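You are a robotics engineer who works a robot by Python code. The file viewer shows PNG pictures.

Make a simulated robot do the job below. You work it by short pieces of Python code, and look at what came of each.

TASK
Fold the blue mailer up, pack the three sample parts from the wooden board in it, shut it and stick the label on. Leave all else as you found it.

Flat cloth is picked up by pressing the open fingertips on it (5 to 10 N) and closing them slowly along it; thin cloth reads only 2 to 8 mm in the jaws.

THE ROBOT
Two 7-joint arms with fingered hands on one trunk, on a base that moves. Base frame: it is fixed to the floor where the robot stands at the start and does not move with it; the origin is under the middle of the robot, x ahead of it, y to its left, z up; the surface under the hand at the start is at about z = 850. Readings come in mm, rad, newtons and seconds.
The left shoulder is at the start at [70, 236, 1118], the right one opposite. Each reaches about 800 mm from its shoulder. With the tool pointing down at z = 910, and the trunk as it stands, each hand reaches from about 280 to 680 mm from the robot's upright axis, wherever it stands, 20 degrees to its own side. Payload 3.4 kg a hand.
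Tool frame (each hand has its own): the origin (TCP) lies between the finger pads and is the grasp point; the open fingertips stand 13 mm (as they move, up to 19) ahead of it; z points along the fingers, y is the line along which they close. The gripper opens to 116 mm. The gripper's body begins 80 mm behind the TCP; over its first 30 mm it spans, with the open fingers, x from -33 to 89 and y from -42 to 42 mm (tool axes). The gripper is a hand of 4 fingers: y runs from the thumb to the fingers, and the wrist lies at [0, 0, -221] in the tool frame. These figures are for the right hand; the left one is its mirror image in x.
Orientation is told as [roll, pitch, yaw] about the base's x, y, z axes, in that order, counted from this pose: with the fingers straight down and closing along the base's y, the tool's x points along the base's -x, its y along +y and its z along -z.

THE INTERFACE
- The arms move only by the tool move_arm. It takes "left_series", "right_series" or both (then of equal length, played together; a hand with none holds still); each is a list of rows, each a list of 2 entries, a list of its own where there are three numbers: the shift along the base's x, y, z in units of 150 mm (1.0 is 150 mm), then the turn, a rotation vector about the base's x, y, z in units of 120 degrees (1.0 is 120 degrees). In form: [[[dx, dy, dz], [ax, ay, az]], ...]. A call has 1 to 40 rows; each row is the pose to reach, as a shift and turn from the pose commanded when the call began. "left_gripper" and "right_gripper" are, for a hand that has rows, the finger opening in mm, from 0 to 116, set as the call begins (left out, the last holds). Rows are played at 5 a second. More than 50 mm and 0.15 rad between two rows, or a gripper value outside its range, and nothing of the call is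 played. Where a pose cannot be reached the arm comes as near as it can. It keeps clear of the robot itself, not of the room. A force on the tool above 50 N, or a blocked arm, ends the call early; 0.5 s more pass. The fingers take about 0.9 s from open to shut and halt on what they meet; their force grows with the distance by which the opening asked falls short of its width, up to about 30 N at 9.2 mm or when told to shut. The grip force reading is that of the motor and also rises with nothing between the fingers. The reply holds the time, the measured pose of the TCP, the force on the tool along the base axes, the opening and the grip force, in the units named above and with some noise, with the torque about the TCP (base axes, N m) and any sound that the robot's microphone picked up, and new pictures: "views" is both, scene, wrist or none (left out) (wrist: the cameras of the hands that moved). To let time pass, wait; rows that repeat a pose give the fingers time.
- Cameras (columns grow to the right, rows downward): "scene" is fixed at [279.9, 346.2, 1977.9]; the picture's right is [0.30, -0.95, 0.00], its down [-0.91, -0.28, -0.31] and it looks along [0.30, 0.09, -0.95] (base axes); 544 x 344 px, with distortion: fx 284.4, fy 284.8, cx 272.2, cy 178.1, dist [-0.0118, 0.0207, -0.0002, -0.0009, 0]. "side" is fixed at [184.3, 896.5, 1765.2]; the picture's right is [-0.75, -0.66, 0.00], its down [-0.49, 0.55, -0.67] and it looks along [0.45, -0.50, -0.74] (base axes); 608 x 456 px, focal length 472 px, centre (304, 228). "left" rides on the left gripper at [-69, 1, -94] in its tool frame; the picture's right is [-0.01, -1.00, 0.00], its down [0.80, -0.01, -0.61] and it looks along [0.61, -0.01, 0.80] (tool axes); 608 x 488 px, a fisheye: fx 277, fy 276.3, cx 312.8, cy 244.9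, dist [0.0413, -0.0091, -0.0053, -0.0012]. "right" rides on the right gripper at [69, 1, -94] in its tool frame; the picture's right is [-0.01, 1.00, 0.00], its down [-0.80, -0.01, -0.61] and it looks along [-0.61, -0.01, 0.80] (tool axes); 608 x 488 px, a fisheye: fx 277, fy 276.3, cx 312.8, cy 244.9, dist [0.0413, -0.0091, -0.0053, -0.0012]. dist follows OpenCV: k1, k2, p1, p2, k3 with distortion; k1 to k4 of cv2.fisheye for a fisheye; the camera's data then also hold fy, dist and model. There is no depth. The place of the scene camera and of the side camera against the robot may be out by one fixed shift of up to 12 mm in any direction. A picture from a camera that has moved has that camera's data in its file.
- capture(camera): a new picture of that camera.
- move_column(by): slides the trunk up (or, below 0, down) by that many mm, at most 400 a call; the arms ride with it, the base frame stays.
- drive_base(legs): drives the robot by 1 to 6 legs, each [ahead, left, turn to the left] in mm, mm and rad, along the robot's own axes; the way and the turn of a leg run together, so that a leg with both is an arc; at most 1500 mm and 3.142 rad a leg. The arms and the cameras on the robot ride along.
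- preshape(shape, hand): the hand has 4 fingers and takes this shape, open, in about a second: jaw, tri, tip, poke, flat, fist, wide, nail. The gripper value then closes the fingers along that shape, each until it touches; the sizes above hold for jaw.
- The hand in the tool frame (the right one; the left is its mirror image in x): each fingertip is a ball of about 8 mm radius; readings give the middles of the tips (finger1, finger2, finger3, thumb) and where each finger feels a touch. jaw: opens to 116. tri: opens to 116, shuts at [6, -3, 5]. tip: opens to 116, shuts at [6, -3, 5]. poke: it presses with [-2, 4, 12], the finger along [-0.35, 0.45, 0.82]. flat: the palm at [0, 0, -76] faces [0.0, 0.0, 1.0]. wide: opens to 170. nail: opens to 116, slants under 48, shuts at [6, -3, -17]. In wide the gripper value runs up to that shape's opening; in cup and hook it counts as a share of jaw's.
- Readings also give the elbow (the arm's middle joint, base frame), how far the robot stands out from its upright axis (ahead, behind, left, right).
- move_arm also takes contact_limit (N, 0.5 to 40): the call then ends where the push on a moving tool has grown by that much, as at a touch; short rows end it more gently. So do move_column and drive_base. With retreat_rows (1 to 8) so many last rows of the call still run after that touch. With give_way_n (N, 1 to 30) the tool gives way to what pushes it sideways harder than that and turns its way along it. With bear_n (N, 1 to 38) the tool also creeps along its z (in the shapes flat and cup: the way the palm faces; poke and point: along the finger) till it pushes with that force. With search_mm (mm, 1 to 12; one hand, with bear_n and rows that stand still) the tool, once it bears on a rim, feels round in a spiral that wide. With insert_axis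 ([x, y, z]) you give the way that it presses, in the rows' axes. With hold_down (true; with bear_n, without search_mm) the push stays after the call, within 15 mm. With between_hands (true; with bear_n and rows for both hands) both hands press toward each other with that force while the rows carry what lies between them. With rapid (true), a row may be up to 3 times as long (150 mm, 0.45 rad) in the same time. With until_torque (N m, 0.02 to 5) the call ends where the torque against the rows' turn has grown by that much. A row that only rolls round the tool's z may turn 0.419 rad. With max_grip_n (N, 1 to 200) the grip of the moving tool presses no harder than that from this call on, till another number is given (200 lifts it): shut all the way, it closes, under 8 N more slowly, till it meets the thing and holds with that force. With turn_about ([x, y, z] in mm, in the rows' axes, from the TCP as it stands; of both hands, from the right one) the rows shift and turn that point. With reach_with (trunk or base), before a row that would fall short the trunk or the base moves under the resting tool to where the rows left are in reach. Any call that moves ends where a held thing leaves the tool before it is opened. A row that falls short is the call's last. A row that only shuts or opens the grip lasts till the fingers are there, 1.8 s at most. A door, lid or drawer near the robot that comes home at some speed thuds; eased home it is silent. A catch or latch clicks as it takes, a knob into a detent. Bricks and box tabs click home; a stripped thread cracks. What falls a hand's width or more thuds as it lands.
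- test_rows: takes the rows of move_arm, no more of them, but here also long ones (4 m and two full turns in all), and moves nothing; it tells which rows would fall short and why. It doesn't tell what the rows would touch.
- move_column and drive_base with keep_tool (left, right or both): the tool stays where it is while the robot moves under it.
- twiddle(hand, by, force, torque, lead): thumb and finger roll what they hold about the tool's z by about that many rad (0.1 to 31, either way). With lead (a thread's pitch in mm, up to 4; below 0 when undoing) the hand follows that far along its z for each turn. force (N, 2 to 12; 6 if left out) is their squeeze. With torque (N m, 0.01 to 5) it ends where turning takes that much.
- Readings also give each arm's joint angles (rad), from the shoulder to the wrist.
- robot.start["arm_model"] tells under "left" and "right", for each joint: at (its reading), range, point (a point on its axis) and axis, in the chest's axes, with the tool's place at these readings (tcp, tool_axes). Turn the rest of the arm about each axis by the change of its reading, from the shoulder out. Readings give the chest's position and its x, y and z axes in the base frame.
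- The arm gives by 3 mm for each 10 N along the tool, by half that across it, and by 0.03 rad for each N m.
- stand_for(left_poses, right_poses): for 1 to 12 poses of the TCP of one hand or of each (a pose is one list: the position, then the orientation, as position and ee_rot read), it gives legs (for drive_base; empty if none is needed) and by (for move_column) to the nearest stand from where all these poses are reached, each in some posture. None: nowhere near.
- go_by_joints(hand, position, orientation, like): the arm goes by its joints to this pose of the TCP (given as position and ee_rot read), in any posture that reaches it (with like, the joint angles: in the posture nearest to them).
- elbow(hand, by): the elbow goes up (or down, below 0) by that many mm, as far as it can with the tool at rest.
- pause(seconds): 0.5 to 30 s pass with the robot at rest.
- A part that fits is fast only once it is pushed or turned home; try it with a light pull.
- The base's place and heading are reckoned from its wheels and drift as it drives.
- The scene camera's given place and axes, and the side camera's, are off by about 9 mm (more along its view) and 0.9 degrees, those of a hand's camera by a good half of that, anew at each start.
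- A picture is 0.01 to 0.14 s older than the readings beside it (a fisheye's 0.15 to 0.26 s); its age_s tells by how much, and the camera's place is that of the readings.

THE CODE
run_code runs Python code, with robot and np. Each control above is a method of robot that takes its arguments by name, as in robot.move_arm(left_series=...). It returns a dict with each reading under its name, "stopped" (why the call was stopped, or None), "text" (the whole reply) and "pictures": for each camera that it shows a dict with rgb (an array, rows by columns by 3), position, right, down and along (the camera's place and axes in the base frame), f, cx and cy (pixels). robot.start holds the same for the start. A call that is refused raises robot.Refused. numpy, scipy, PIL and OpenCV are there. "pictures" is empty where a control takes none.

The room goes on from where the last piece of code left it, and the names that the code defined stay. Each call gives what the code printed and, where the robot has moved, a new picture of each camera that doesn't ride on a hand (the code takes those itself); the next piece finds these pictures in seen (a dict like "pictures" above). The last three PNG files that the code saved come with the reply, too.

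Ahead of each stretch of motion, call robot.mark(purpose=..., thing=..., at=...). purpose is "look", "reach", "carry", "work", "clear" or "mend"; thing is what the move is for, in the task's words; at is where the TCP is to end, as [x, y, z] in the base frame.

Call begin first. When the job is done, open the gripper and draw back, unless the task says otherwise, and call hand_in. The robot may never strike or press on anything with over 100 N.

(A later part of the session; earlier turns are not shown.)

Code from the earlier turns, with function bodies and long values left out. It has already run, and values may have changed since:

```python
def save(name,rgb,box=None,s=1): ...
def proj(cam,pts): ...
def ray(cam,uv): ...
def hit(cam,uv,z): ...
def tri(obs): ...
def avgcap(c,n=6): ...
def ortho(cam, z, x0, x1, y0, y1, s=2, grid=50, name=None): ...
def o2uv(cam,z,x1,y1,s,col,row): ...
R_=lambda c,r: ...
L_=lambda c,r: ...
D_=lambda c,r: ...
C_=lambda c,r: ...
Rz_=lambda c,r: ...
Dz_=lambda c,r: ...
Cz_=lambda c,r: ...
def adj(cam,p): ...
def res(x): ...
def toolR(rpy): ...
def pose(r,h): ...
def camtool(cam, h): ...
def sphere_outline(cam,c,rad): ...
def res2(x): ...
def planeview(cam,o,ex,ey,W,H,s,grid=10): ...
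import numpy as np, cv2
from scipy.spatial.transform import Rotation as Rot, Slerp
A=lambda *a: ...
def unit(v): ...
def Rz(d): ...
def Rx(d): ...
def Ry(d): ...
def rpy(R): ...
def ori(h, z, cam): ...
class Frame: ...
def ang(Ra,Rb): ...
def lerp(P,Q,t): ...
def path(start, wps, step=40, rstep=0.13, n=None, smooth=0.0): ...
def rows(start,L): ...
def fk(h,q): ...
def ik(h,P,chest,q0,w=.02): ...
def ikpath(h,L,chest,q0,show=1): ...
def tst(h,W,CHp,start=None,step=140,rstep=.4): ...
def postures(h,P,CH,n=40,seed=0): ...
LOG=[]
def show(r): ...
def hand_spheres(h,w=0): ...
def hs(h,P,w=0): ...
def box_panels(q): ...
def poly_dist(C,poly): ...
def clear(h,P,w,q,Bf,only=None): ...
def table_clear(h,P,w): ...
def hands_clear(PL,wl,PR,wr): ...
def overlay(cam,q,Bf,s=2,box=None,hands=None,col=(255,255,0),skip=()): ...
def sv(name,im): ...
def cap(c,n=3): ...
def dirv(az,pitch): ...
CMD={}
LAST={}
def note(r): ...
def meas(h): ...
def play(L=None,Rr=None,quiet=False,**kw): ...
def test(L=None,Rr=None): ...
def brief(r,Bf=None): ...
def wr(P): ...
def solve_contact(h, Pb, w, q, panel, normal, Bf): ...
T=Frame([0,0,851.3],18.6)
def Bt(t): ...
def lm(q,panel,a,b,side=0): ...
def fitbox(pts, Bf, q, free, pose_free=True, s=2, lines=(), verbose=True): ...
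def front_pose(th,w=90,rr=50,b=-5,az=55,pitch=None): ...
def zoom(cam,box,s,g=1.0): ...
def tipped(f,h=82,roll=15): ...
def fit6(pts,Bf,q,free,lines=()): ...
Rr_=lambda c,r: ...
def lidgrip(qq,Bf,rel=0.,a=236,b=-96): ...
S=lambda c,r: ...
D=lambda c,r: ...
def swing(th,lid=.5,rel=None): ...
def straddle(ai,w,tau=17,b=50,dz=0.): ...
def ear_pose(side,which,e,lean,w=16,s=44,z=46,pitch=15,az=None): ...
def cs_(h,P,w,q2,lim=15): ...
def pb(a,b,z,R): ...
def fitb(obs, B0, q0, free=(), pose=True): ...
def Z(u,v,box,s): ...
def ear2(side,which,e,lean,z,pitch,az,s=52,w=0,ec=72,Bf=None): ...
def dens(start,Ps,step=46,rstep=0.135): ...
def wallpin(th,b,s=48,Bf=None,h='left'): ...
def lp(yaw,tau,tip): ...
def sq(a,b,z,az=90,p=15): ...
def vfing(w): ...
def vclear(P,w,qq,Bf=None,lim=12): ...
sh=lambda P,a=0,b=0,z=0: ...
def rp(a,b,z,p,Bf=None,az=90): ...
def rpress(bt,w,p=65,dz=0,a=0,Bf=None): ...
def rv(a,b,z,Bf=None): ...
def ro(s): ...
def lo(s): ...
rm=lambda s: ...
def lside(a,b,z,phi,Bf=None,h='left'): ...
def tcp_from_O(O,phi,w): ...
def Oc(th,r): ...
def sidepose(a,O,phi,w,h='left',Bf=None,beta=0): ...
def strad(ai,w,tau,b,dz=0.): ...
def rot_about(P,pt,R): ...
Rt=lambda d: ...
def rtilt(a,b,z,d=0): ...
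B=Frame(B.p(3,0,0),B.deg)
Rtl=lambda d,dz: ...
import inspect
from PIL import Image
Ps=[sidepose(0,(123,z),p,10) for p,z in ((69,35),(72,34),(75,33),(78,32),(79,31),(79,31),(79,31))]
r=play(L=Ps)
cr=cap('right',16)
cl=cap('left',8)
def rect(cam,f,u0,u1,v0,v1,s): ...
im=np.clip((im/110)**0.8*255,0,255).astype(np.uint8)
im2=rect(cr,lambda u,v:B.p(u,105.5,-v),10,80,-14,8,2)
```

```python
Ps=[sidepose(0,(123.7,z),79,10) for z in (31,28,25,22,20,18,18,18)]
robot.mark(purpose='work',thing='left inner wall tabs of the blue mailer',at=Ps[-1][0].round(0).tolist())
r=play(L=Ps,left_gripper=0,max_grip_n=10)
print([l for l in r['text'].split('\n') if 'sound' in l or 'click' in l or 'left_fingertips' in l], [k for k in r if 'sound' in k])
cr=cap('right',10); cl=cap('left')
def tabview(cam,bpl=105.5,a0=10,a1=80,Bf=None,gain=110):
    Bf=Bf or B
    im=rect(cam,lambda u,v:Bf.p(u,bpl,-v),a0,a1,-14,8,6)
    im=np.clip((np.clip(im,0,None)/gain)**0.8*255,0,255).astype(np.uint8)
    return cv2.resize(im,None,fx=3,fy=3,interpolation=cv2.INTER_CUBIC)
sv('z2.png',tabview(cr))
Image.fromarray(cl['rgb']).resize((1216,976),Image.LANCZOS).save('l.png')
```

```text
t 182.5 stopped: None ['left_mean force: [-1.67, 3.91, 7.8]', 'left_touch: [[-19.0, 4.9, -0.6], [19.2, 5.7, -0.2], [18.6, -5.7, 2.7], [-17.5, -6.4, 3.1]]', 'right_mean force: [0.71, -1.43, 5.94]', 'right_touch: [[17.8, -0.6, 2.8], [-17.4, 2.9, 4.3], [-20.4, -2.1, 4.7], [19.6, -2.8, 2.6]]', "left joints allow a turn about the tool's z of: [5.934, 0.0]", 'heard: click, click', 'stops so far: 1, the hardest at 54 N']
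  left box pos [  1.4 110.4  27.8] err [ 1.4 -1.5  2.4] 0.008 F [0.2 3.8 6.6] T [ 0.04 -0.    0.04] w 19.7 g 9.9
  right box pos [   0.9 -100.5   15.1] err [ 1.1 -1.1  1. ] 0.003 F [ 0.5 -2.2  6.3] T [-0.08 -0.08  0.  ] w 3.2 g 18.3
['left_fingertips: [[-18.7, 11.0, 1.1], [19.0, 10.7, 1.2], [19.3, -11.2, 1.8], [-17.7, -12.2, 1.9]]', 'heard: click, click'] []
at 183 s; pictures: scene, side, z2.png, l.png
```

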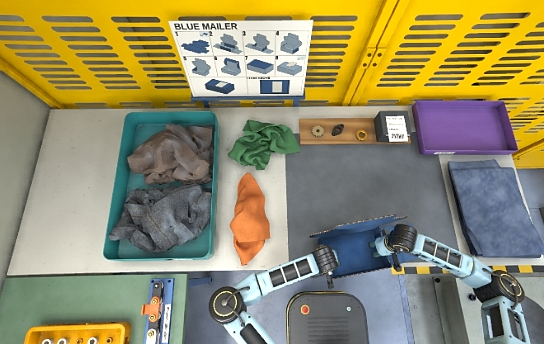

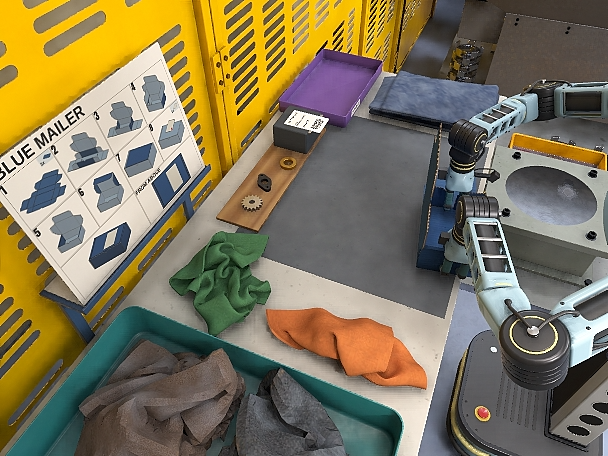

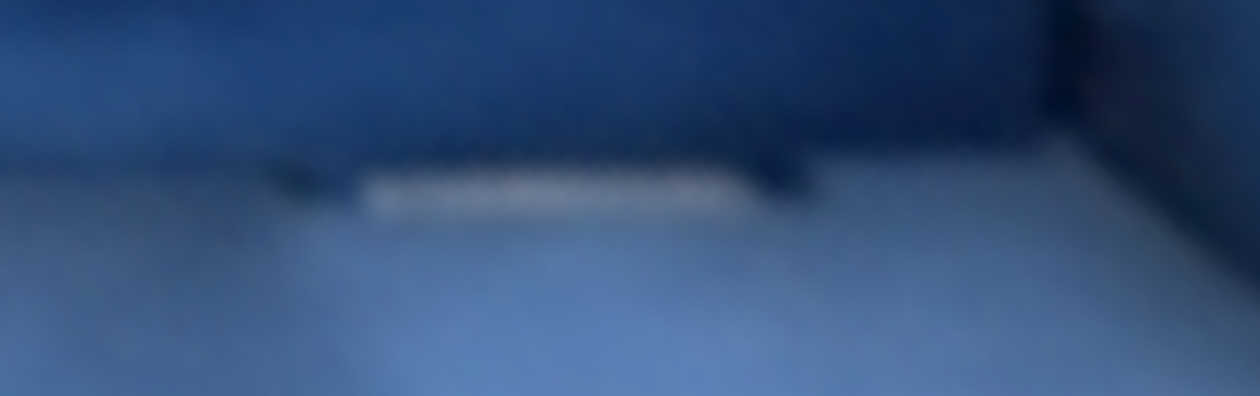

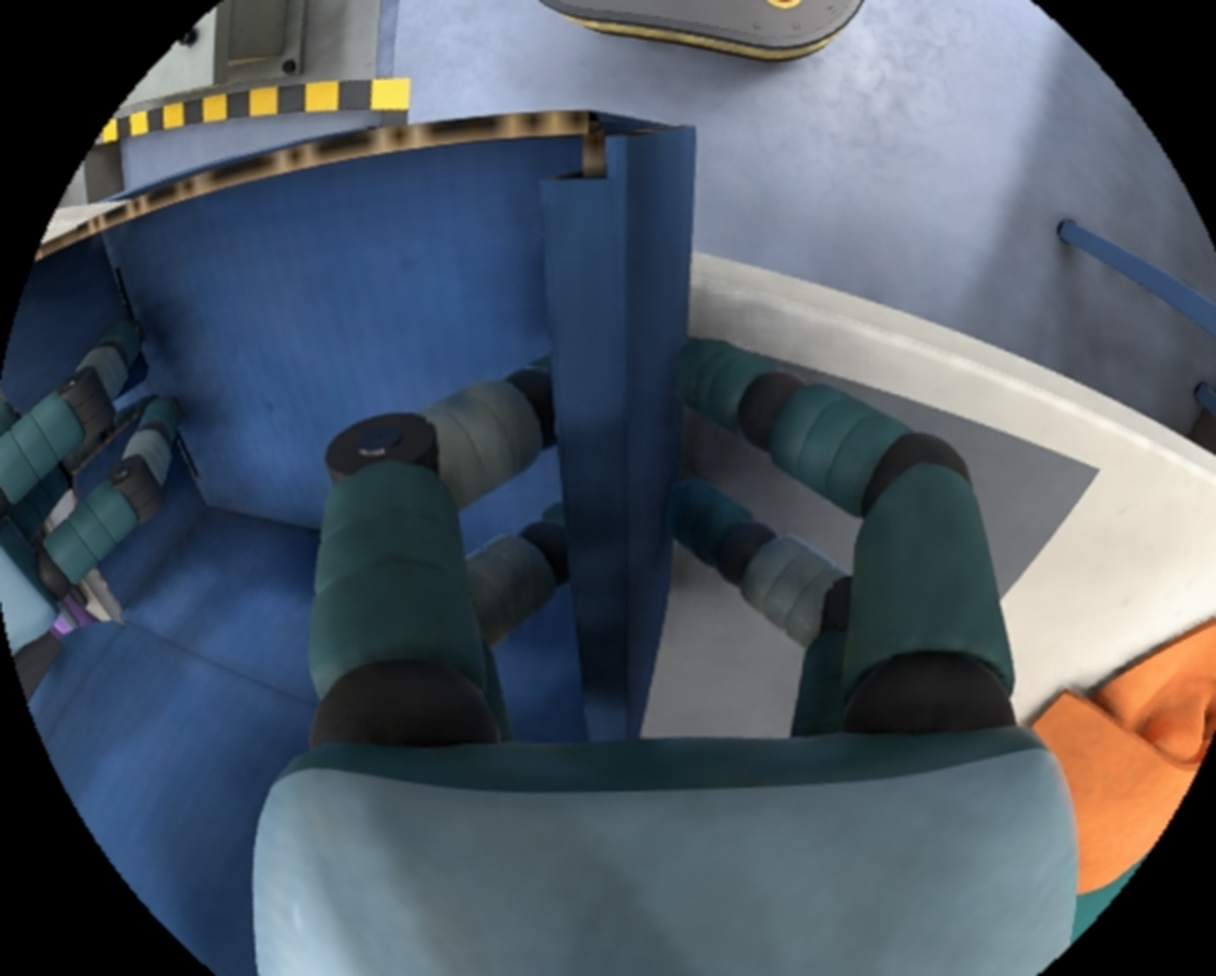

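```python
csn=cap('scene',4); cs=cap('side',4)
sv('z1.png',zoom(csn,(380,230,544,344),7,0.9))
sv('z2.png',zoom(cs,(440,100,608,300),6,0.9))
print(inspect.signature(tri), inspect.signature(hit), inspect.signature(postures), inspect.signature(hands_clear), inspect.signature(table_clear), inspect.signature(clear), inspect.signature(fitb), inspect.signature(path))
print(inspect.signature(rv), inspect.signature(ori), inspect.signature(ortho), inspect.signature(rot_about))
for i,l in enumerate(LOG[-40:]):
    print(i, str(l)[:160].replace('\n',' '))
```

```text
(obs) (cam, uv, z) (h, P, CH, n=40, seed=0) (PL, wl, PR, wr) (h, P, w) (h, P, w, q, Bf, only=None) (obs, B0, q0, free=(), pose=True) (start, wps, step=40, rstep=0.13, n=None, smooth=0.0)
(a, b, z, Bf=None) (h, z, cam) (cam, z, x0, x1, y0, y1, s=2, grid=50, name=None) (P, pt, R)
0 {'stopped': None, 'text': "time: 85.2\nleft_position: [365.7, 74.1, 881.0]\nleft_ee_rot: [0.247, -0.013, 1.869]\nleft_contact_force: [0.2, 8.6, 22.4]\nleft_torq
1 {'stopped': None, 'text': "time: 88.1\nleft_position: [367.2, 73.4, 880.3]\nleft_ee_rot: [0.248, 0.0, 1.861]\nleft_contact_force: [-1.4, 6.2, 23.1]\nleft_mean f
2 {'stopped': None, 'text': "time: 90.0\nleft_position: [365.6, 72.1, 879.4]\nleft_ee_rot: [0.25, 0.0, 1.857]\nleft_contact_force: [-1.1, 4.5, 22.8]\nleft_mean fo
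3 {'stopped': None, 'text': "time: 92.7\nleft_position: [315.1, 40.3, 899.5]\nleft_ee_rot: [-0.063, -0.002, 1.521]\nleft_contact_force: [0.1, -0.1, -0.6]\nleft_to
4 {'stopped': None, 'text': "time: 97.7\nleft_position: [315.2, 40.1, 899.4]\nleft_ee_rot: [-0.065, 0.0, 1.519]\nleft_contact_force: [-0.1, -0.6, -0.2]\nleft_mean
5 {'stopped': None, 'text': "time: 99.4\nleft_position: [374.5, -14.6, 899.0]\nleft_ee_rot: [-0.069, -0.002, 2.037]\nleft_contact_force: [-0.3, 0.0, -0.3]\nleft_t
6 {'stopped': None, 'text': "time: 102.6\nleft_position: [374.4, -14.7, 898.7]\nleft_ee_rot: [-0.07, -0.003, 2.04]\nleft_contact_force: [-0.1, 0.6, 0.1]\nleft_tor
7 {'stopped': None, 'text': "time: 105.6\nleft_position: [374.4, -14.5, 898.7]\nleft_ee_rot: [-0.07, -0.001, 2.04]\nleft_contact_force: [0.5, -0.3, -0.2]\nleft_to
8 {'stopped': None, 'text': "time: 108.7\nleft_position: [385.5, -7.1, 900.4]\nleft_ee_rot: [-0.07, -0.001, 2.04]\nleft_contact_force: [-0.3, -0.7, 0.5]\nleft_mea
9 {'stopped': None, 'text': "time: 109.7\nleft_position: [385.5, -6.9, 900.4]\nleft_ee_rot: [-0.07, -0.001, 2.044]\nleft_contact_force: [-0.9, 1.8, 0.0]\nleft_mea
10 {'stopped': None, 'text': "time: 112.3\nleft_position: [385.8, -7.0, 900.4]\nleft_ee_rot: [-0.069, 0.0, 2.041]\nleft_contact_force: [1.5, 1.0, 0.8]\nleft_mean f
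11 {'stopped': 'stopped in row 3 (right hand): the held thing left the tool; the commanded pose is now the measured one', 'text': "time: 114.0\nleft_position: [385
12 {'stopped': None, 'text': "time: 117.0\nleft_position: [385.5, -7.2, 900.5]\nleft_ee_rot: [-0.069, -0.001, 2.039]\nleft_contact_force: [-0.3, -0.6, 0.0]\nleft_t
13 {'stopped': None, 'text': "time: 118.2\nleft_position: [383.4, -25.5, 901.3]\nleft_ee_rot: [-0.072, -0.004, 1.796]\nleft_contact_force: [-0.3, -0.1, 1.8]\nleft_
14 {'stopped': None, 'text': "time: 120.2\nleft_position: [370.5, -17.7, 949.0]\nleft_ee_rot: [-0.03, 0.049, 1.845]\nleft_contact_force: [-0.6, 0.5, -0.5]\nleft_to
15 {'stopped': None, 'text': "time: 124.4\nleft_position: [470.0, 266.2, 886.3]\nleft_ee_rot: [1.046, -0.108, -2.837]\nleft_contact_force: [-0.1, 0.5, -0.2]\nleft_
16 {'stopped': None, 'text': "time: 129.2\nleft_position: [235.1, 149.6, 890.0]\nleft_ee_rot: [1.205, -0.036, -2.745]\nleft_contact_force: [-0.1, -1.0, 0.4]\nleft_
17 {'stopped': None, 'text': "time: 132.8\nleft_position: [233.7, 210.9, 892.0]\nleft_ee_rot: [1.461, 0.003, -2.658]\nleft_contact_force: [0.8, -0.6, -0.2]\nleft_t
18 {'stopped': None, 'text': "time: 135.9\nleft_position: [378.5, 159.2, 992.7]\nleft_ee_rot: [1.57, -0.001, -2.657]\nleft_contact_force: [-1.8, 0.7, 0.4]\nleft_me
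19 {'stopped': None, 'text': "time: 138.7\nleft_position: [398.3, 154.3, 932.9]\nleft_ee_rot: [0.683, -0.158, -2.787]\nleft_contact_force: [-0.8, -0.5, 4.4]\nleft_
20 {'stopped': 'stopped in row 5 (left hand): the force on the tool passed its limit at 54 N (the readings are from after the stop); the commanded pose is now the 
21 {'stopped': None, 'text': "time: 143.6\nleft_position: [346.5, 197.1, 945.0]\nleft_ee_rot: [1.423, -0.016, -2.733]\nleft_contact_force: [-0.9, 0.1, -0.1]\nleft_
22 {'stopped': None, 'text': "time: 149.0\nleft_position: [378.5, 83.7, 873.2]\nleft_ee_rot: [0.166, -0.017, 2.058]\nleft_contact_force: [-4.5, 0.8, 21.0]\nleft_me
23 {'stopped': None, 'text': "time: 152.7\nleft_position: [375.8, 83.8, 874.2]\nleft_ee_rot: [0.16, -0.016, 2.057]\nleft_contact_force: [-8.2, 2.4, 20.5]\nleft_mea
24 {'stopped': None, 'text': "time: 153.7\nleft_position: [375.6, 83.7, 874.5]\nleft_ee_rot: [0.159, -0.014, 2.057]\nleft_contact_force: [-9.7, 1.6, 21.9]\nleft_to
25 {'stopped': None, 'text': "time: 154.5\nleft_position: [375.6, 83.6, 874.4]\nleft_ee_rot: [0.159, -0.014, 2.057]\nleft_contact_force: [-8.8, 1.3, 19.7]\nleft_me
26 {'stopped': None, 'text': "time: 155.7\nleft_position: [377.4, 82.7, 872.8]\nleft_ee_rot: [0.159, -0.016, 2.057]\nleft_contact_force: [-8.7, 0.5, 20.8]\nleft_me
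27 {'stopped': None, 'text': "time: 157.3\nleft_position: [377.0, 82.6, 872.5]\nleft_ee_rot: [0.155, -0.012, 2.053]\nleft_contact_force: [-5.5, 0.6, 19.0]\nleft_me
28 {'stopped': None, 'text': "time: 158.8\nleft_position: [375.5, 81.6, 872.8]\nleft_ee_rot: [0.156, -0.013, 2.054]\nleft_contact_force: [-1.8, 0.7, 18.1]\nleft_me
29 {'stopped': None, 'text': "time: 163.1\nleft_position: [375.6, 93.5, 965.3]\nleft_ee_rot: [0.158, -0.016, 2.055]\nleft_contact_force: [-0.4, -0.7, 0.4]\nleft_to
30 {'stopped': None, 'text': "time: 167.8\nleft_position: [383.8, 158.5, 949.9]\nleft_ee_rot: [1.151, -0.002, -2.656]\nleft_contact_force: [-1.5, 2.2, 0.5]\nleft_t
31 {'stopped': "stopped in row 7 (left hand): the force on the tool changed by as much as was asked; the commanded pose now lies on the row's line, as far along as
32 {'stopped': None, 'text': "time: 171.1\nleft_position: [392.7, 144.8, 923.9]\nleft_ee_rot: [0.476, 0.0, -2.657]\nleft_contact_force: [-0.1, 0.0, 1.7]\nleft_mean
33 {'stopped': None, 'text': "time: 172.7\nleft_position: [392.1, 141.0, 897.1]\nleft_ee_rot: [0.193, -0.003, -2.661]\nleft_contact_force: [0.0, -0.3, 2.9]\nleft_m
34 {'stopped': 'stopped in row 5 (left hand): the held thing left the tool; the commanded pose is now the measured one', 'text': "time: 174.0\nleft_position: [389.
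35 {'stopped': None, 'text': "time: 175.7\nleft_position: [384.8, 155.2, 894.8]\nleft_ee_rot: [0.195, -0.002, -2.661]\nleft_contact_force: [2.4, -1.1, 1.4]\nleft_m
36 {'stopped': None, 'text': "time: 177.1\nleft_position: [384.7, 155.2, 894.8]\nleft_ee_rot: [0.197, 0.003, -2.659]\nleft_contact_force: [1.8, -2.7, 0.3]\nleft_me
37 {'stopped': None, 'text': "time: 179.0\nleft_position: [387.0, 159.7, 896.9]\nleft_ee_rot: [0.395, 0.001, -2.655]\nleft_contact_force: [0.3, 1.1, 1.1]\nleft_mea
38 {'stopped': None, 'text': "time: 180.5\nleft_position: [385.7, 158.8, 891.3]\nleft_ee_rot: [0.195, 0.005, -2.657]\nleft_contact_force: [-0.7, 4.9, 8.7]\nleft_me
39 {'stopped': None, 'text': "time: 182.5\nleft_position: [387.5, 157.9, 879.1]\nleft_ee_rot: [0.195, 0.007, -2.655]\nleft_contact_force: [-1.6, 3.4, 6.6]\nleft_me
at 183 s; pictures: z1.png, z2.png
```

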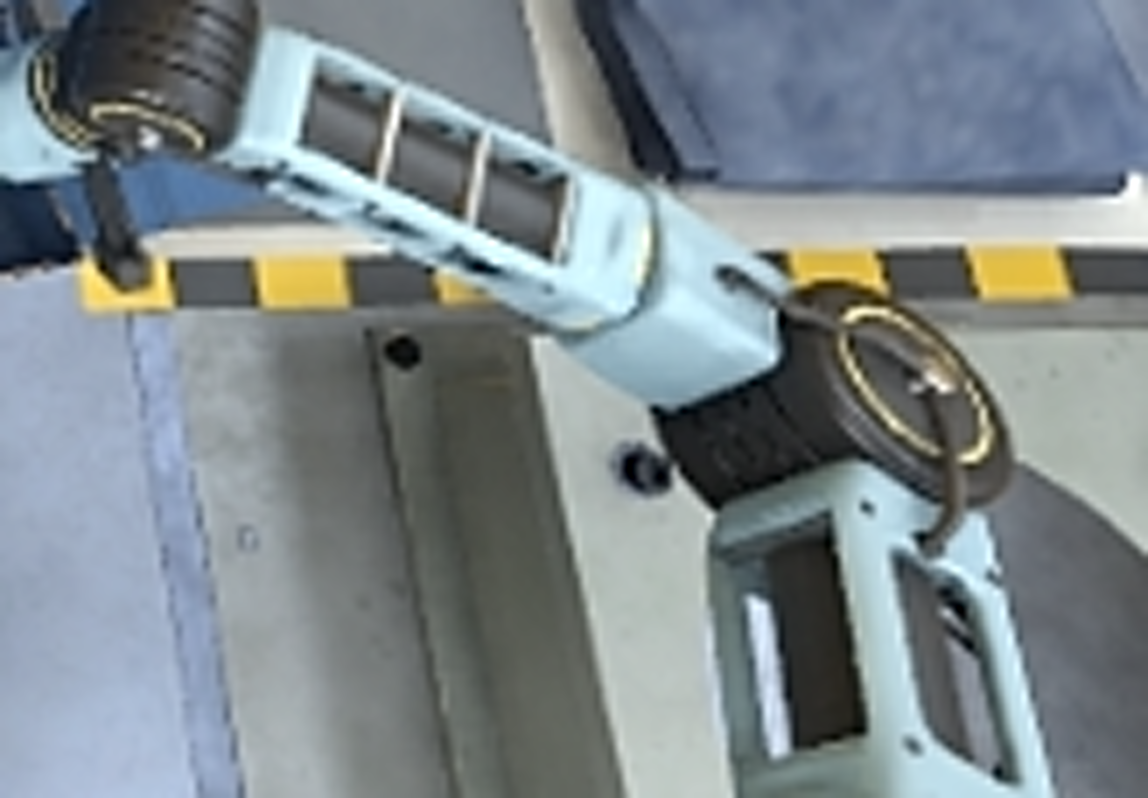

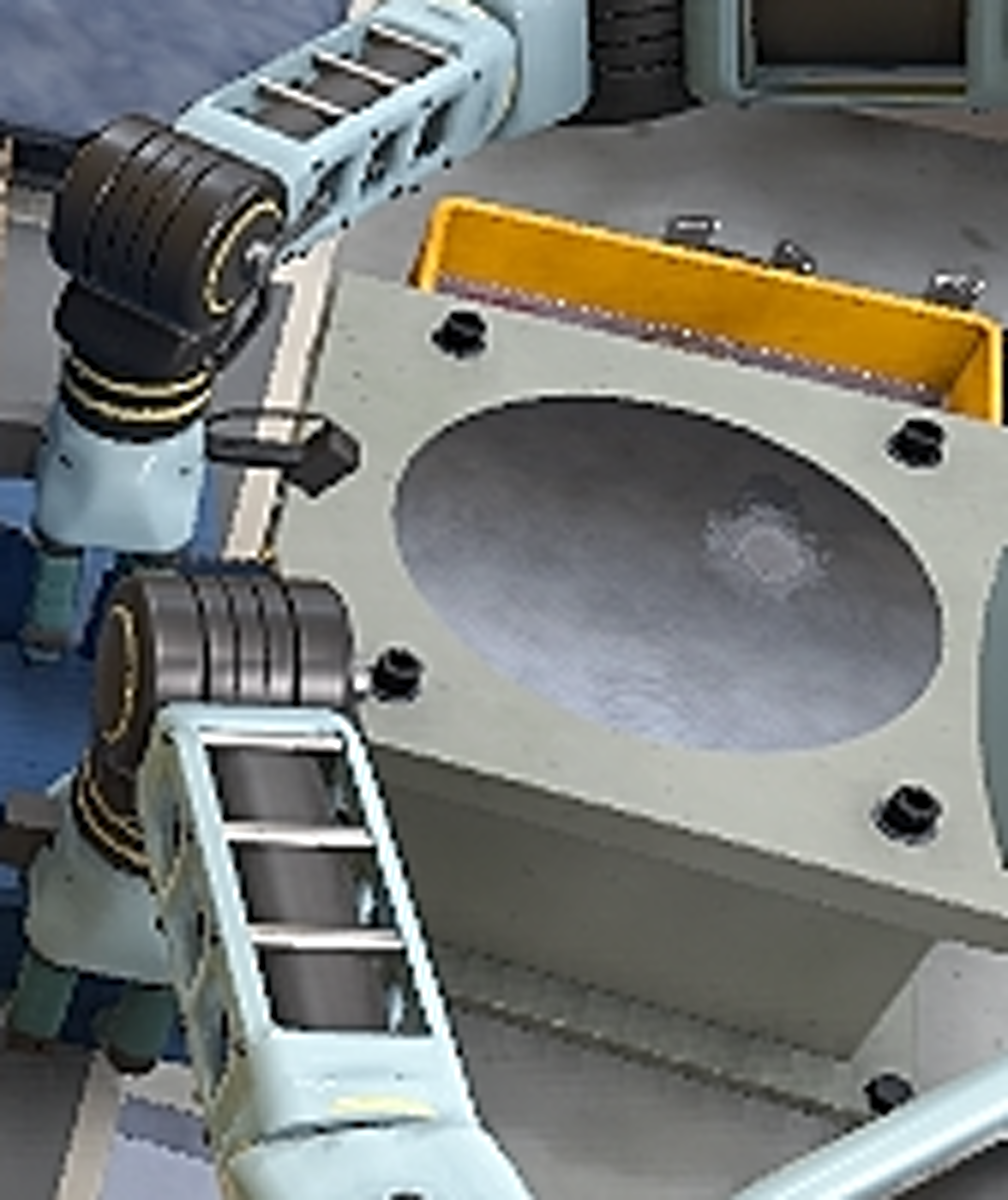

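```python
p=tri([(csn,(380+645/7,230+466/7)),(cs,(440+397/6,100+668/6))]); print(p, T.inv(p[0] if isinstance(p,tuple) else p))
p=tri([(cl,(193/2,37/2)),(cs,(440+397/6,100+668/6))]); print(p)
for i in range(15,34):
    l=LOG[-40:][i]; P=B.I(pose(l,'left')); 
    print(i,l['time'],P[0].round(0),'z',P[1][:,2].round(2),'w',l['left_width'],'F',(B.R.T@np.array(l['left_contact_force'])).round(1),np.round(l['left_joint angles'],2),np.round(T.inv(l['left_elbow'])))
```

```text
(array([ 497.861, -790.807,  255.598]), [0.9860223311981956, 0.9860223311980645]) [ 219.622 -908.299 -595.702]
(array([ 534.931, -953.277,  107.927]), [5.846686314128148, 5.846686314128122])
15 124.4 [125. 168.  35.] z [-0.21 -0.84 -0.5 ] w 0.0 F [ 0.1  0.5 -0.2] [ 0.75  1.22 -1.18  1.7  -0.74  1.06  1.56] [286. 402. 259.]
16 129.2 [-137.  174.   39.] z [-0.09 -0.93 -0.36] w 0.0 F [-0.6 -0.8  0.4] [ 0.32  1.8  -1.6   2.42 -0.1   0.59  0.41] [187. 424. 372.]
17 132.8 [-110.  229.   41.] z [ 0.   -0.99 -0.11] w 0.0 F [ 0.4 -0.9 -0.2] [ 0.21  1.72 -1.57  2.09  0.15  1.06  0.15] [190. 427. 349.]
18 135.9 [ -6. 116. 141.] z [ 0. -1. -0.] w 43.5 F [-1.3  1.5  0.4] [ 0.51  1.61 -1.35  2.32  0.18  0.76  0.61] [212. 423. 327.]
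19 138.7 [  9. 102.  82.] z [-0.2  -0.61 -0.77] w 45.3 F [-0.9 -0.1  4.4] [ 0.91  1.31 -1.23  2.38 -1.4   0.97  2.54] [277. 407. 289.]
20 140.3 [ 7. 92. 77.] z [-0.03 -0.33 -0.94] w 44.4 F [-4.6 -1.8 11.5] [ 0.56  0.88 -0.81  2.48 -1.96  1.61  3.  ] [315. 348. 189.]
21 143.6 [-17. 164.  94.] z [-0.08 -0.99 -0.15] w 46.6 F [-0.8  0.5 -0.1] [-0.17  1.7  -0.75  2.2   0.09  0.86  0.62] [221. 426. 353.]
22 149.0 [-41.  49.  22.] z [-0.17  0.02 -0.99] w 74.1 F [-3.6  2.8 21. ] [ 1.16  0.53 -1.57  2.2  -1.82  1.58  1.83] [424. 263. 240.]
23 152.7 [-43.  50.  23.] z [-0.16  0.02 -0.99] w 75.4 F [-6.1  5.9 20.5] [ 1.16  0.53 -1.57  2.21 -1.82  1.58  1.84] [423. 266. 239.]
24 153.7 [-44.  50.  23.] z [-0.16  0.01 -0.99] w 76.1 F [-7.8  5.9 21.9] [ 1.16  0.53 -1.58  2.22 -1.83  1.58  1.84] [427. 265. 239.]
25 154.5 [-44.  50.  23.] z [-0.16  0.01 -0.99] w 75.5 F [-7.2  5.2 19.7] [ 1.16  0.53 -1.58  2.22 -1.83  1.58  1.84] [427. 265. 239.]
26 155.7 [-43.  49.  21.] z [-0.16  0.02 -0.99] w 75.9 F [-7.5  4.5 20.8] [ 1.16  0.53 -1.58  2.22 -1.83  1.58  1.84] [425. 266. 241.]
27 157.3 [-43.  49.  21.] z [-0.15  0.01 -0.99] w 76.0 F [-4.6  3.1 19. ] [ 1.16  0.53 -1.58  2.21 -1.83  1.58  1.84] [425. 266. 241.]
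28 158.8 [-45.  48.  21.] z [-0.16  0.01 -0.99] w 76.5 F [-1.3  1.5 18.1] [ 1.16  0.53 -1.58  2.21 -1.83  1.58  1.83] [425. 266. 241.]
29 163.1 [-39.  59. 114.] z [-0.16  0.02 -0.99] w 76.2 F [-0.7 -0.4  0.4] [ 1.34  0.53 -1.37  2.   -1.56  1.74  1.62] [351. 267. 290.]
30 167.8 [ -2. 113.  99.] z [ 0.   -0.91 -0.41] w 44.4 F [-0.3  2.6  0.5] [ 0.78  1.38 -1.26  2.15 -0.69  0.57  1.65] [167. 414. 293.]
31 170.1 [ 1. 97. 71.] z [ 0.   -0.46 -0.89] w 44.4 F [1.1 1.3 1.1] [ 1.23  1.07 -1.46  2.23 -1.69  1.06  2.85] [253. 379. 293.]
32 171.1 [-0. 96. 73.] z [ 0.   -0.46 -0.89] w 44.2 F [-0.1  0.   1.7] [ 1.23  1.07 -1.46  2.23 -1.69  1.06  2.85] [253. 379. 293.]
33 172.7 [-2. 93. 46.] z [-0.   -0.19 -0.98] w 44.6 F [-0.1 -0.3  2.9] [ 1.2   0.83 -1.45  2.13 -1.84  1.38  3.01] [295. 331. 274.]
at 183 s; pictures: none, as the robot has not moved
```

```python
Bold=B
B=Frame(Bold.p(4,0,0),Bold.deg)
print(T.inv(B.o))
B2=Frame(T.p(437,-83,0),18.6-9.0)
def Bi(s): return Frame(B.o+(B2.o-B.o)*s,B.deg+(B2.deg-B.deg)*s)
Lm=(CMD['left'][0]+A(0,0,3.0),CMD['left'][1]); Lrel=B.I(Lm)
R_=CMD['right']; Rb=B.I(R_)[0]
PRE=sidepose(-58,(296,-6),6,44,'right',B2)
print(B2.I(PRE)[0])
wps=[sh(R_,z=6),sh(R_,z=9),sh(R_,z=12,b=-2),sh(R_,z=45,b=-6),sh(R_,z=85,a=-8,b=-12)]
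mid=[lside(-30,150,125,65,B,'right'),lside(-45,230,110,35,Bi(.5),'right'),lside(-58,295,55,12,B2,'right'),PRE]
Rs=wps+path(wps[-1],mid,step=40,rstep=0.12,smooth=1.0)
n=len(Rs); print(n)
k0=n-11
ss=[float(np.clip((i-k0)/8,0,1)) for i in range(n)]; ss=[s*s*(3-2*s) for s in ss]
Ls=[Bi(s).P(*Lrel) for s in ss]
qn={'B':84,'F':84,'eBR':70,'eFR':70,'eBL':90,'eFL':90,'oL':90,'sL':90,'iL':90}
for i,(P,s) in enumerate(zip(Rs,ss)):
    c_=clear('right',P,80,qn,Bi(s))
    print(i,round(s,2),Bi(s).I(P)[0].round(0),{k:round(float(v[0])) for k,v in c_.items() if v[0]<22},np.round(table_clear('right',P,80)[0]))
test(L=Ls,Rr=Rs)
```

```text
[437.694 -82.564   0.   ]
[ -58.    -297.837   24.358]
34
0 0.0 [ -4. -99.  20.] {'base': 4, 'lid': 20, 'eFR': 6, 'eBR': 4, 'oR': 2, 'dR': 20} 5.0
1 0.0 [ -4. -99.  23.] {'base': 6, 'lid': 21, 'eFR': 6, 'eBR': 4, 'oR': 5, 'dR': 21} 8.0
2 0.0 [  -4. -101.   26.] {'base': 10, 'lid': 21, 'eFR': 8, 'eBR': 6, 'oR': 8, 'dR': 21} 11.0
3 0.0 [  -4. -105.   59.] {'eFR': 12, 'eBR': 10} 44.0
4 0.0 [ -12. -111.   99.] {} 84.0
5 0.0 [ -18. -123.  105.] {} 85.0
6 0.0 [ -24. -134.  110.] {} 84.0
7 0.0 [ -32. -147.  113.] {} 83.0
8 0.0 [ -40. -160.  115.] {} 80.0
9 0.0 [ -49. -174.  115.] {} 76.0
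10 0.0 [ -58. -188.  115.] {} 71.0
11 0.0 [ -69. -203.  113.] {} 66.0
12 0.0 [ -79. -218.  110.] {} 61.0
13 0.0 [ -72. -207.  113.] {} 65.0
14 0.0 [ -61. -192.  116.] {} 71.0
15 0.0 [ -49. -177.  119.] {} 79.0
16 0.0 [ -38. -161.  123.] {} 86.0
17 0.0 [ -33. -154.  124.] {} 90.0
18 0.0 [ -45. -169.  120.] {} 81.0
19 0.0 [ -57. -184.  115.] {} 72.0
20 0.0 [ -70. -198.  108.] {} 62.0
21 0.0 [ -84. -212.  101.] {} 52.0
22 0.0 [ -99. -226.   91.] {} 40.0
23 0.0 [-114. -239.   80.] {} 27.0
24 0.04 [-128. -253.   68.] {} 21.0
25 0.16 [-133. -269.   56.] {} 26.0
26 0.32 [-102. -261.   71.] {} 22.0
27 0.5 [ -70. -252.   87.] {} 33.0
28 0.68 [ -40. -241.  102.] {} 50.0
29 0.84 [ -26. -241.  103.] {} 52.0
30 0.96 [ -31. -258.   87.] {} 34.0
31 1.0 [ -40. -274.   70.] {'iR': 20} 18.0
32 1.0 [ -51. -288.   50.] {'iR': 20} 18.0
33 1.0 [ -58. -298.   24.] {} 26.0
34 rows: every row is in reach
at 183 s; pictures: scene, side
```

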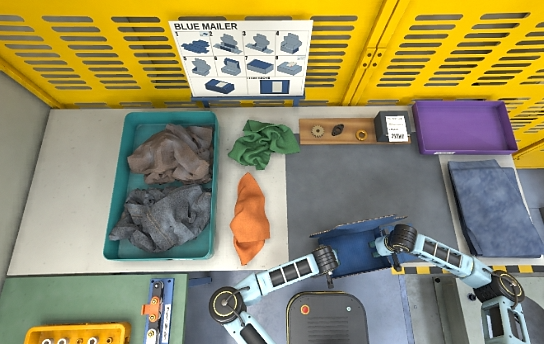

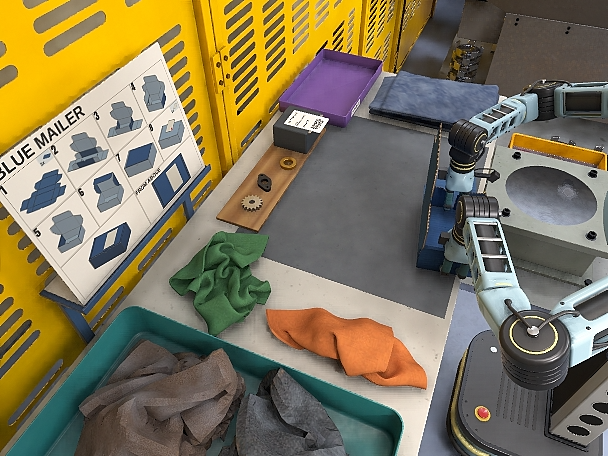

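```python
from scipy.interpolate import PchipInterpolator, CubicSpline
from scipy.spatial.transform import RotationSpline
def spl(start,wps,step=42,rstep=0.125,n=None,ease=True):
    Ps=[start]+list(wps)
    d=[max(np.linalg.norm(b[0]-a[0])/step,np.linalg.norm(Rot.from_matrix(b[1]@a[1].T).as_rotvec())/rstep,1e-3) for a,b in zip(Ps[:-1],Ps[1:])]
    t=np.r_[0,np.cumsum(d)]
    pos=PchipInterpolator(t,np.array([P[0] for P in Ps]))
    qs=np.array([Rot.from_matrix(P[1]).as_quat() for P in Ps])
    for i in range(1,len(qs)):
        if qs[i]@qs[i-1]<0: qs[i]*=-1
    qi=PchipInterpolator(t,qs)
    tt=np.linspace(0,t[-1],600); p=pos(tt); Rq=Rot.from_quat(qi(tt))
    ds=np.maximum(np.linalg.norm(np.diff(p,axis=0),axis=1)/step,(Rq[1:]*Rq[:-1].inv()).magnitude()/rstep)
    S=np.r_[0,np.cumsum(ds)]
    N=n or int(np.ceil(S[-1]+(1 if ease else 0)))
    if ease and N>=4:
        w=np.ones(N); w[0]=0.6; w[-1]=0.45; u=np.cumsum(w)/w.sum()
    else: u=np.arange(1,N+1)/N
    ti=np.interp(u*S[-1],S,tt)
    return [(pos(x),Rot.from_quat(qi(x)).as_matrix()) for x in ti]
mid=[sh(R_,z=85,a=-8,b=-12),lside(-25,150,120,68,B,'right'),lside(-45,235,108,38,Bi(.6),'right'),lside(-58,295,58,14,B2,'right'),PRE]
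Rs=wps[:3]+spl(wps[2],mid)
n=len(Rs); print(n)
k0=n-10
ss=[float(np.clip((i-k0)/8,0,1)) for i in range(n)]; ss=[s*s*(3-2*s) for s in ss]
Ls=[Bi(s).P(*Lrel) for s in ss]
for i,(P,s) in enumerate(zip(Rs,ss)):
    c_=clear('right',P,80,qn,Bi(s))
    print(i,round(s,2),Bi(s).I(P)[0].round(0),T.inv(P[0]).round(0),{k:round(float(v[0])) for k,v in c_.items() if v[0]<22},np.round(table_clear('right',P,80)[0]))
test(L=Ls,Rr=Rs)
```

```text
18
0 0.0 [ -4. -99.  20.] [ 449. -181.   20.] {'base': 4, 'lid': 20, 'eFR': 6, 'eBR': 4, 'oR': 2, 'dR': 20} 5.0
1 0.0 [ -4. -99.  23.] [ 449. -181.   23.] {'base': 6, 'lid': 21, 'eFR': 6, 'eBR': 4, 'oR': 5, 'dR': 21} 8.0
2 0.0 [  -4. -101.   26.] [ 450. -183.   26.] {'base': 10, 'lid': 21, 'eFR': 8, 'eBR': 6, 'oR': 8, 'dR': 21} 11.0
3 0.0 [  -6. -103.   51.] [ 448. -186.   51.] {'eFR': 10, 'eBR': 8} 36.0
4 0.0 [ -11. -109.   92.] [ 444. -192.   92.] {} 77.0
5 0.0 [ -16. -124.  112.] [ 441. -208.  112.] {} 93.0
6 0.0 [ -19. -135.  117.] [ 440. -219.  117.] {} 93.0
7 0.0 [ -23. -146.  120.] [ 438. -230.  120.] {} 91.0
8 0.0 [ -32. -161.  120.] [ 432. -247.  120.] {} 85.0
9 0.04 [ -43. -178.  118.] [ 421. -265.  118.] {} 79.0
10 0.16 [ -51. -197.  115.] [ 409. -284.  115.] {} 72.0
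11 0.32 [ -55. -217.  112.] [ 396. -303.  112.] {} 65.0
12 0.5 [ -55. -237.  107.] [ 382. -320.  107.] {} 57.0
13 0.68 [ -58. -258.   98.] [ 365. -337.   98.] {} 46.0
14 0.84 [ -61. -278.   83.] [ 347. -353.   83.] {} 35.0
15 0.96 [ -61. -292.   65.] [ 335. -364.   65.] {} 30.0
16 1.0 [ -58. -297.   39.] [ 333. -367.   39.] {} 27.0
17 1.0 [ -58. -298.   24.] [ 333. -368.   24.] {} 26.0
18 rows: every row is in reach
at 183 s; pictures: scene, side
```

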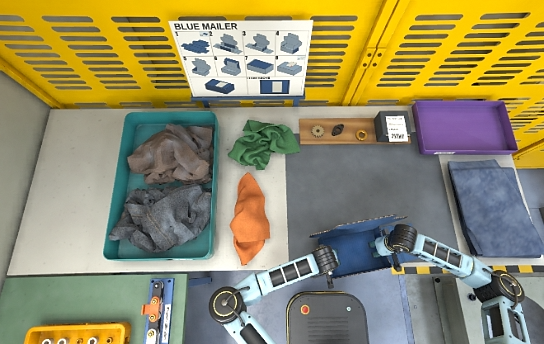

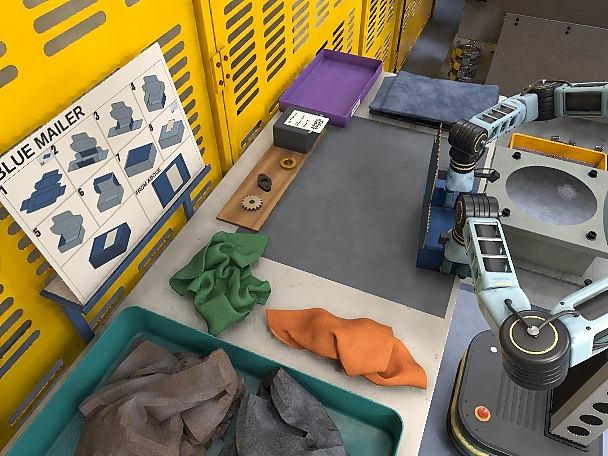

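```python
for i in range(n):
    if i<7: Ls[i]=CMD['left']
    elif i<9: Ls[i]=(Ls[i][0]-A(0,0,1.0*(9-i)),Ls[i][1])
robot.mark(purpose='reach',thing='right side wall of the blue mailer (turning the mailer to get under it)',at=Rs[-1][0].round(0).tolist())
r=play(L=Ls,Rr=Rs,right_gripper=80)
B=B2
brief(r)
cl=cap('left'); cr=cap('right'); cs=cap('side')
sv('l.png',overlay(cl,qn,B,2)); sv('r.png',overlay(cr,qn,B,2)); sv('s.png',zoom(cs,(370,100,530,300),5))
```

```text
t 187.3 stopped: None ['left_touch: [[-18.6, 5.0, -0.4], [19.1, 4.9, 0.5], [18.7, -5.0, 2.7], [-19.6, -4.6, 3.0]]', "left joints allow a turn about the tool's z of: [5.411, -0.524]", "right joints allow a turn about the tool's z of: [2.443, -3.491]", 'stops so far: 1, the hardest at 54 N']
  left box pos [ 28.1 106.5  28.9] err [-2.1 -0.8  0.5] 0.005 F [ 0.6 -0.3 -0.2] T [ 0.03 -0.01  0.06] w 20.0 g 10.3
  right box pos [-147.5 -268.3   24.5] err [ 0.9 -2.9  0.1] 0.002 F [-0.3  0.3  0.8] T [ 0.02 -0.02 -0.01] w 78.1 g 0.0
t 187.3 stopped: None ['left_touch: [[-18.6, 5.0, -0.4], [19.1, 4.9, 0.5], [18.7, -5.0, 2.7], [-19.6, -4.6, 3.0]]', "left joints allow a turn about the tool's z of: [5.411, -0.524]", "right joints allow a turn about the tool's z of: [2.443, -3.491]", 'stops so far: 1, the hardest at 54 N']
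  left box pos [ -5.8 110.5  28.9] err [-1.8 -1.4  0.5] 0.005 F [ 0.7 -0.1 -0.2] T [ 0.03 -0.01  0.06] w 20.0 g 10.3
  right box pos [ -56.2 -300.3   24.5] err [ 1.8 -2.5  0.1] 0.002 F [-0.4  0.2  0.8] T [ 0.03 -0.01 -0.01] w 78.1 g 0.0
at 187 s; pictures: scene, side, l.png, r.png, s.png
```

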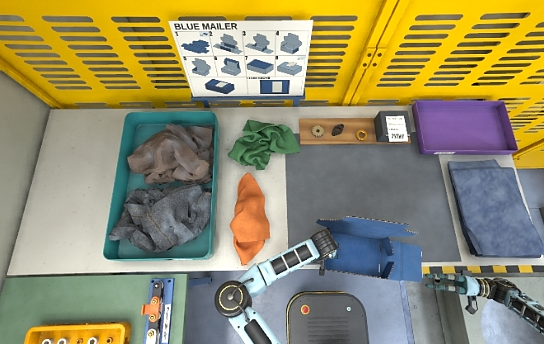

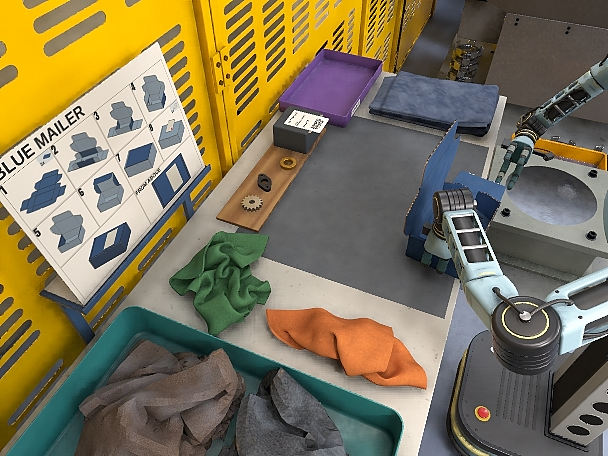

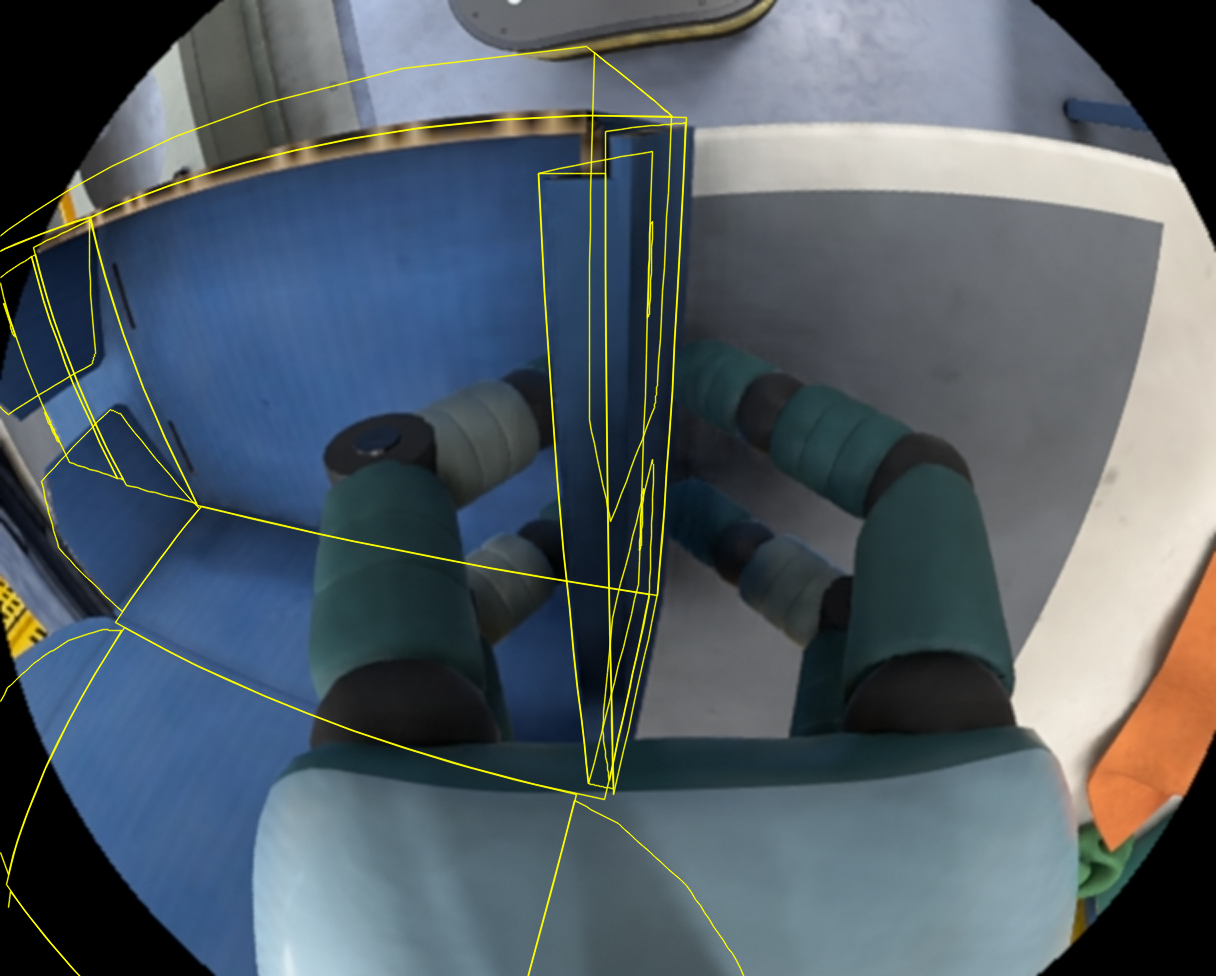

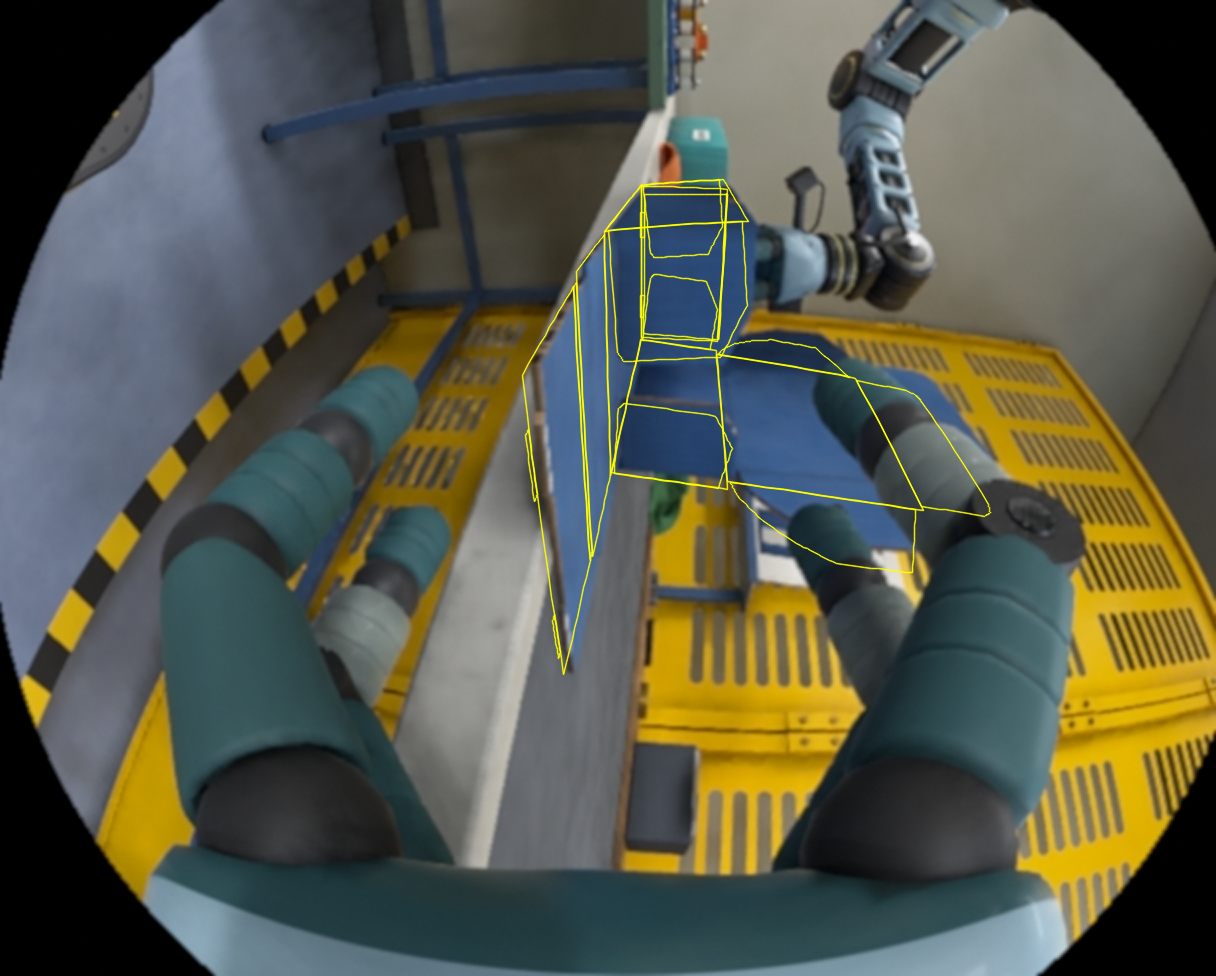

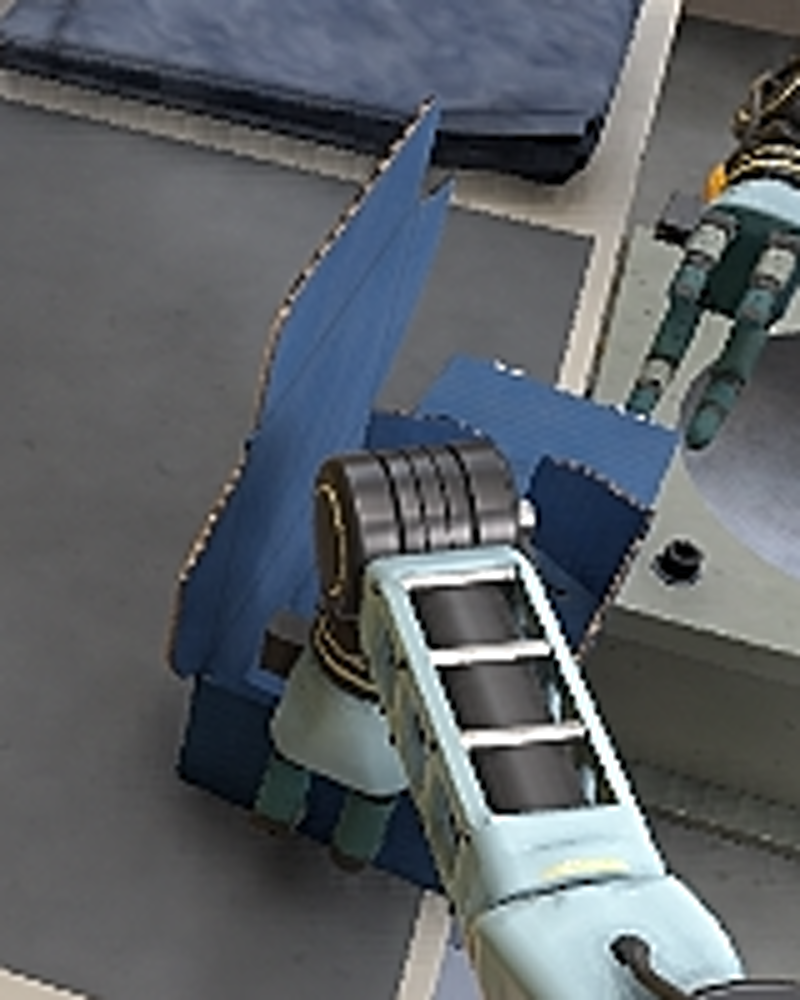

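```python
print(LAST['right_fingertips'], LAST['right_joint angles'], LAST['left_joint angles'])
qn={'B':87,'F':89,'eBR':66,'eFR':66,'eBL':90,'eFL':90,'oL':90,'sL':90,'iL':90}
L_=CMD['left']; print(B.I(L_)[0])
HOLD=lside(0,45,8,90)
Ls=[sh(L_,z=1)]*2+spl(L_,[sh(L_,z=45,b=1),lside(-3,105,98,83),lside(-2,75,104,88),lside(0,48,85,90),lside(0,45,24,90)])+[lside(0,45,z,90) for z in (16,11,8,8)]
for P in Ls: print(B.I(P)[0].round(0),cs_('left',P,30,qn,14))
test(L=Ls)
```

```text
[[19.4, 48.4, 5.4], [-19.1, 48.6, 4.1], [-19.7, -47.8, 5.6], [18.4, -48.8, 4.7]] [0.461, 1.497, -1.443, 1.607, 0.065, 1.288, 0.579] [1.194, 0.817, -1.459, 1.955, -1.765, 1.353, 2.532]
[ -4.    111.893  28.389]
[ -4. 112.  29.] {'eFL': (8.4, 5), 'eBL': (8.4, 5), 'oL': (10.7, 7), 'sL': (12.3, 2), 'iL': (4.7, 5)}
[ -4. 112.  29.] {'eFL': (8.4, 5), 'eBL': (8.4, 5), 'oL': (10.7, 7), 'sL': (12.3, 2), 'iL': (4.7, 5)}
[ -4. 113.  53.] {'eFL': (8.6, 5), 'eBL': (9.9, 5), 'oL': (10.3, 5), 'sL': (4.4, 5), 'iL': (3.8, 5)}
[ -3. 109.  92.] {'oL': (10.3, 7), 'sL': (10.3, 7)}
[ -2.  78. 104.] {}
[ 0. 48. 82.] {}
[ 0. 45. 42.] {'eFL': (12.0, 3), 'eBL': (11.7, 3), 'oL': (12.3, 3), 'sL': (5.8, 3), 'iL': (5.8, 3)}
[-0. 45. 24.] {'base': (8.4, 7), 'eFL': (9.6, 3), 'eBL': (9.6, 3), 'oL': (12.4, 3), 'sL': (12.1, 2), 'iL': (5.9, 3)}
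[ 0. 45. 16.] {'base': (0.4, 7), 'eFL': (9.6, 3), 'eBL': (9.6, 3), 'oL': (12.4, 3), 'iL': (5.9, 3)}
[ 0. 45. 11.] {'base': (-4.6, 7), 'eFL': (9.6, 3), 'eBL': (9.6, 3), 'oL': (12.4, 3), 'iL': (5.9, 3)}
[ 0. 45.  8.] {'base': (-7.6, 7), 'eFL': (9.6, 3), 'eBL': (9.6, 3), 'oL': (12.4, 3), 'iL': (5.9, 3)}
[ 0. 45.  8.] {'base': (-7.6, 7), 'eFL': (9.6, 3), 'eBL': (9.6, 3), 'oL': (12.4, 3), 'iL': (5.9, 3)}
12 rows: every row is in reach
at 187 s; pictures: scene, side
```

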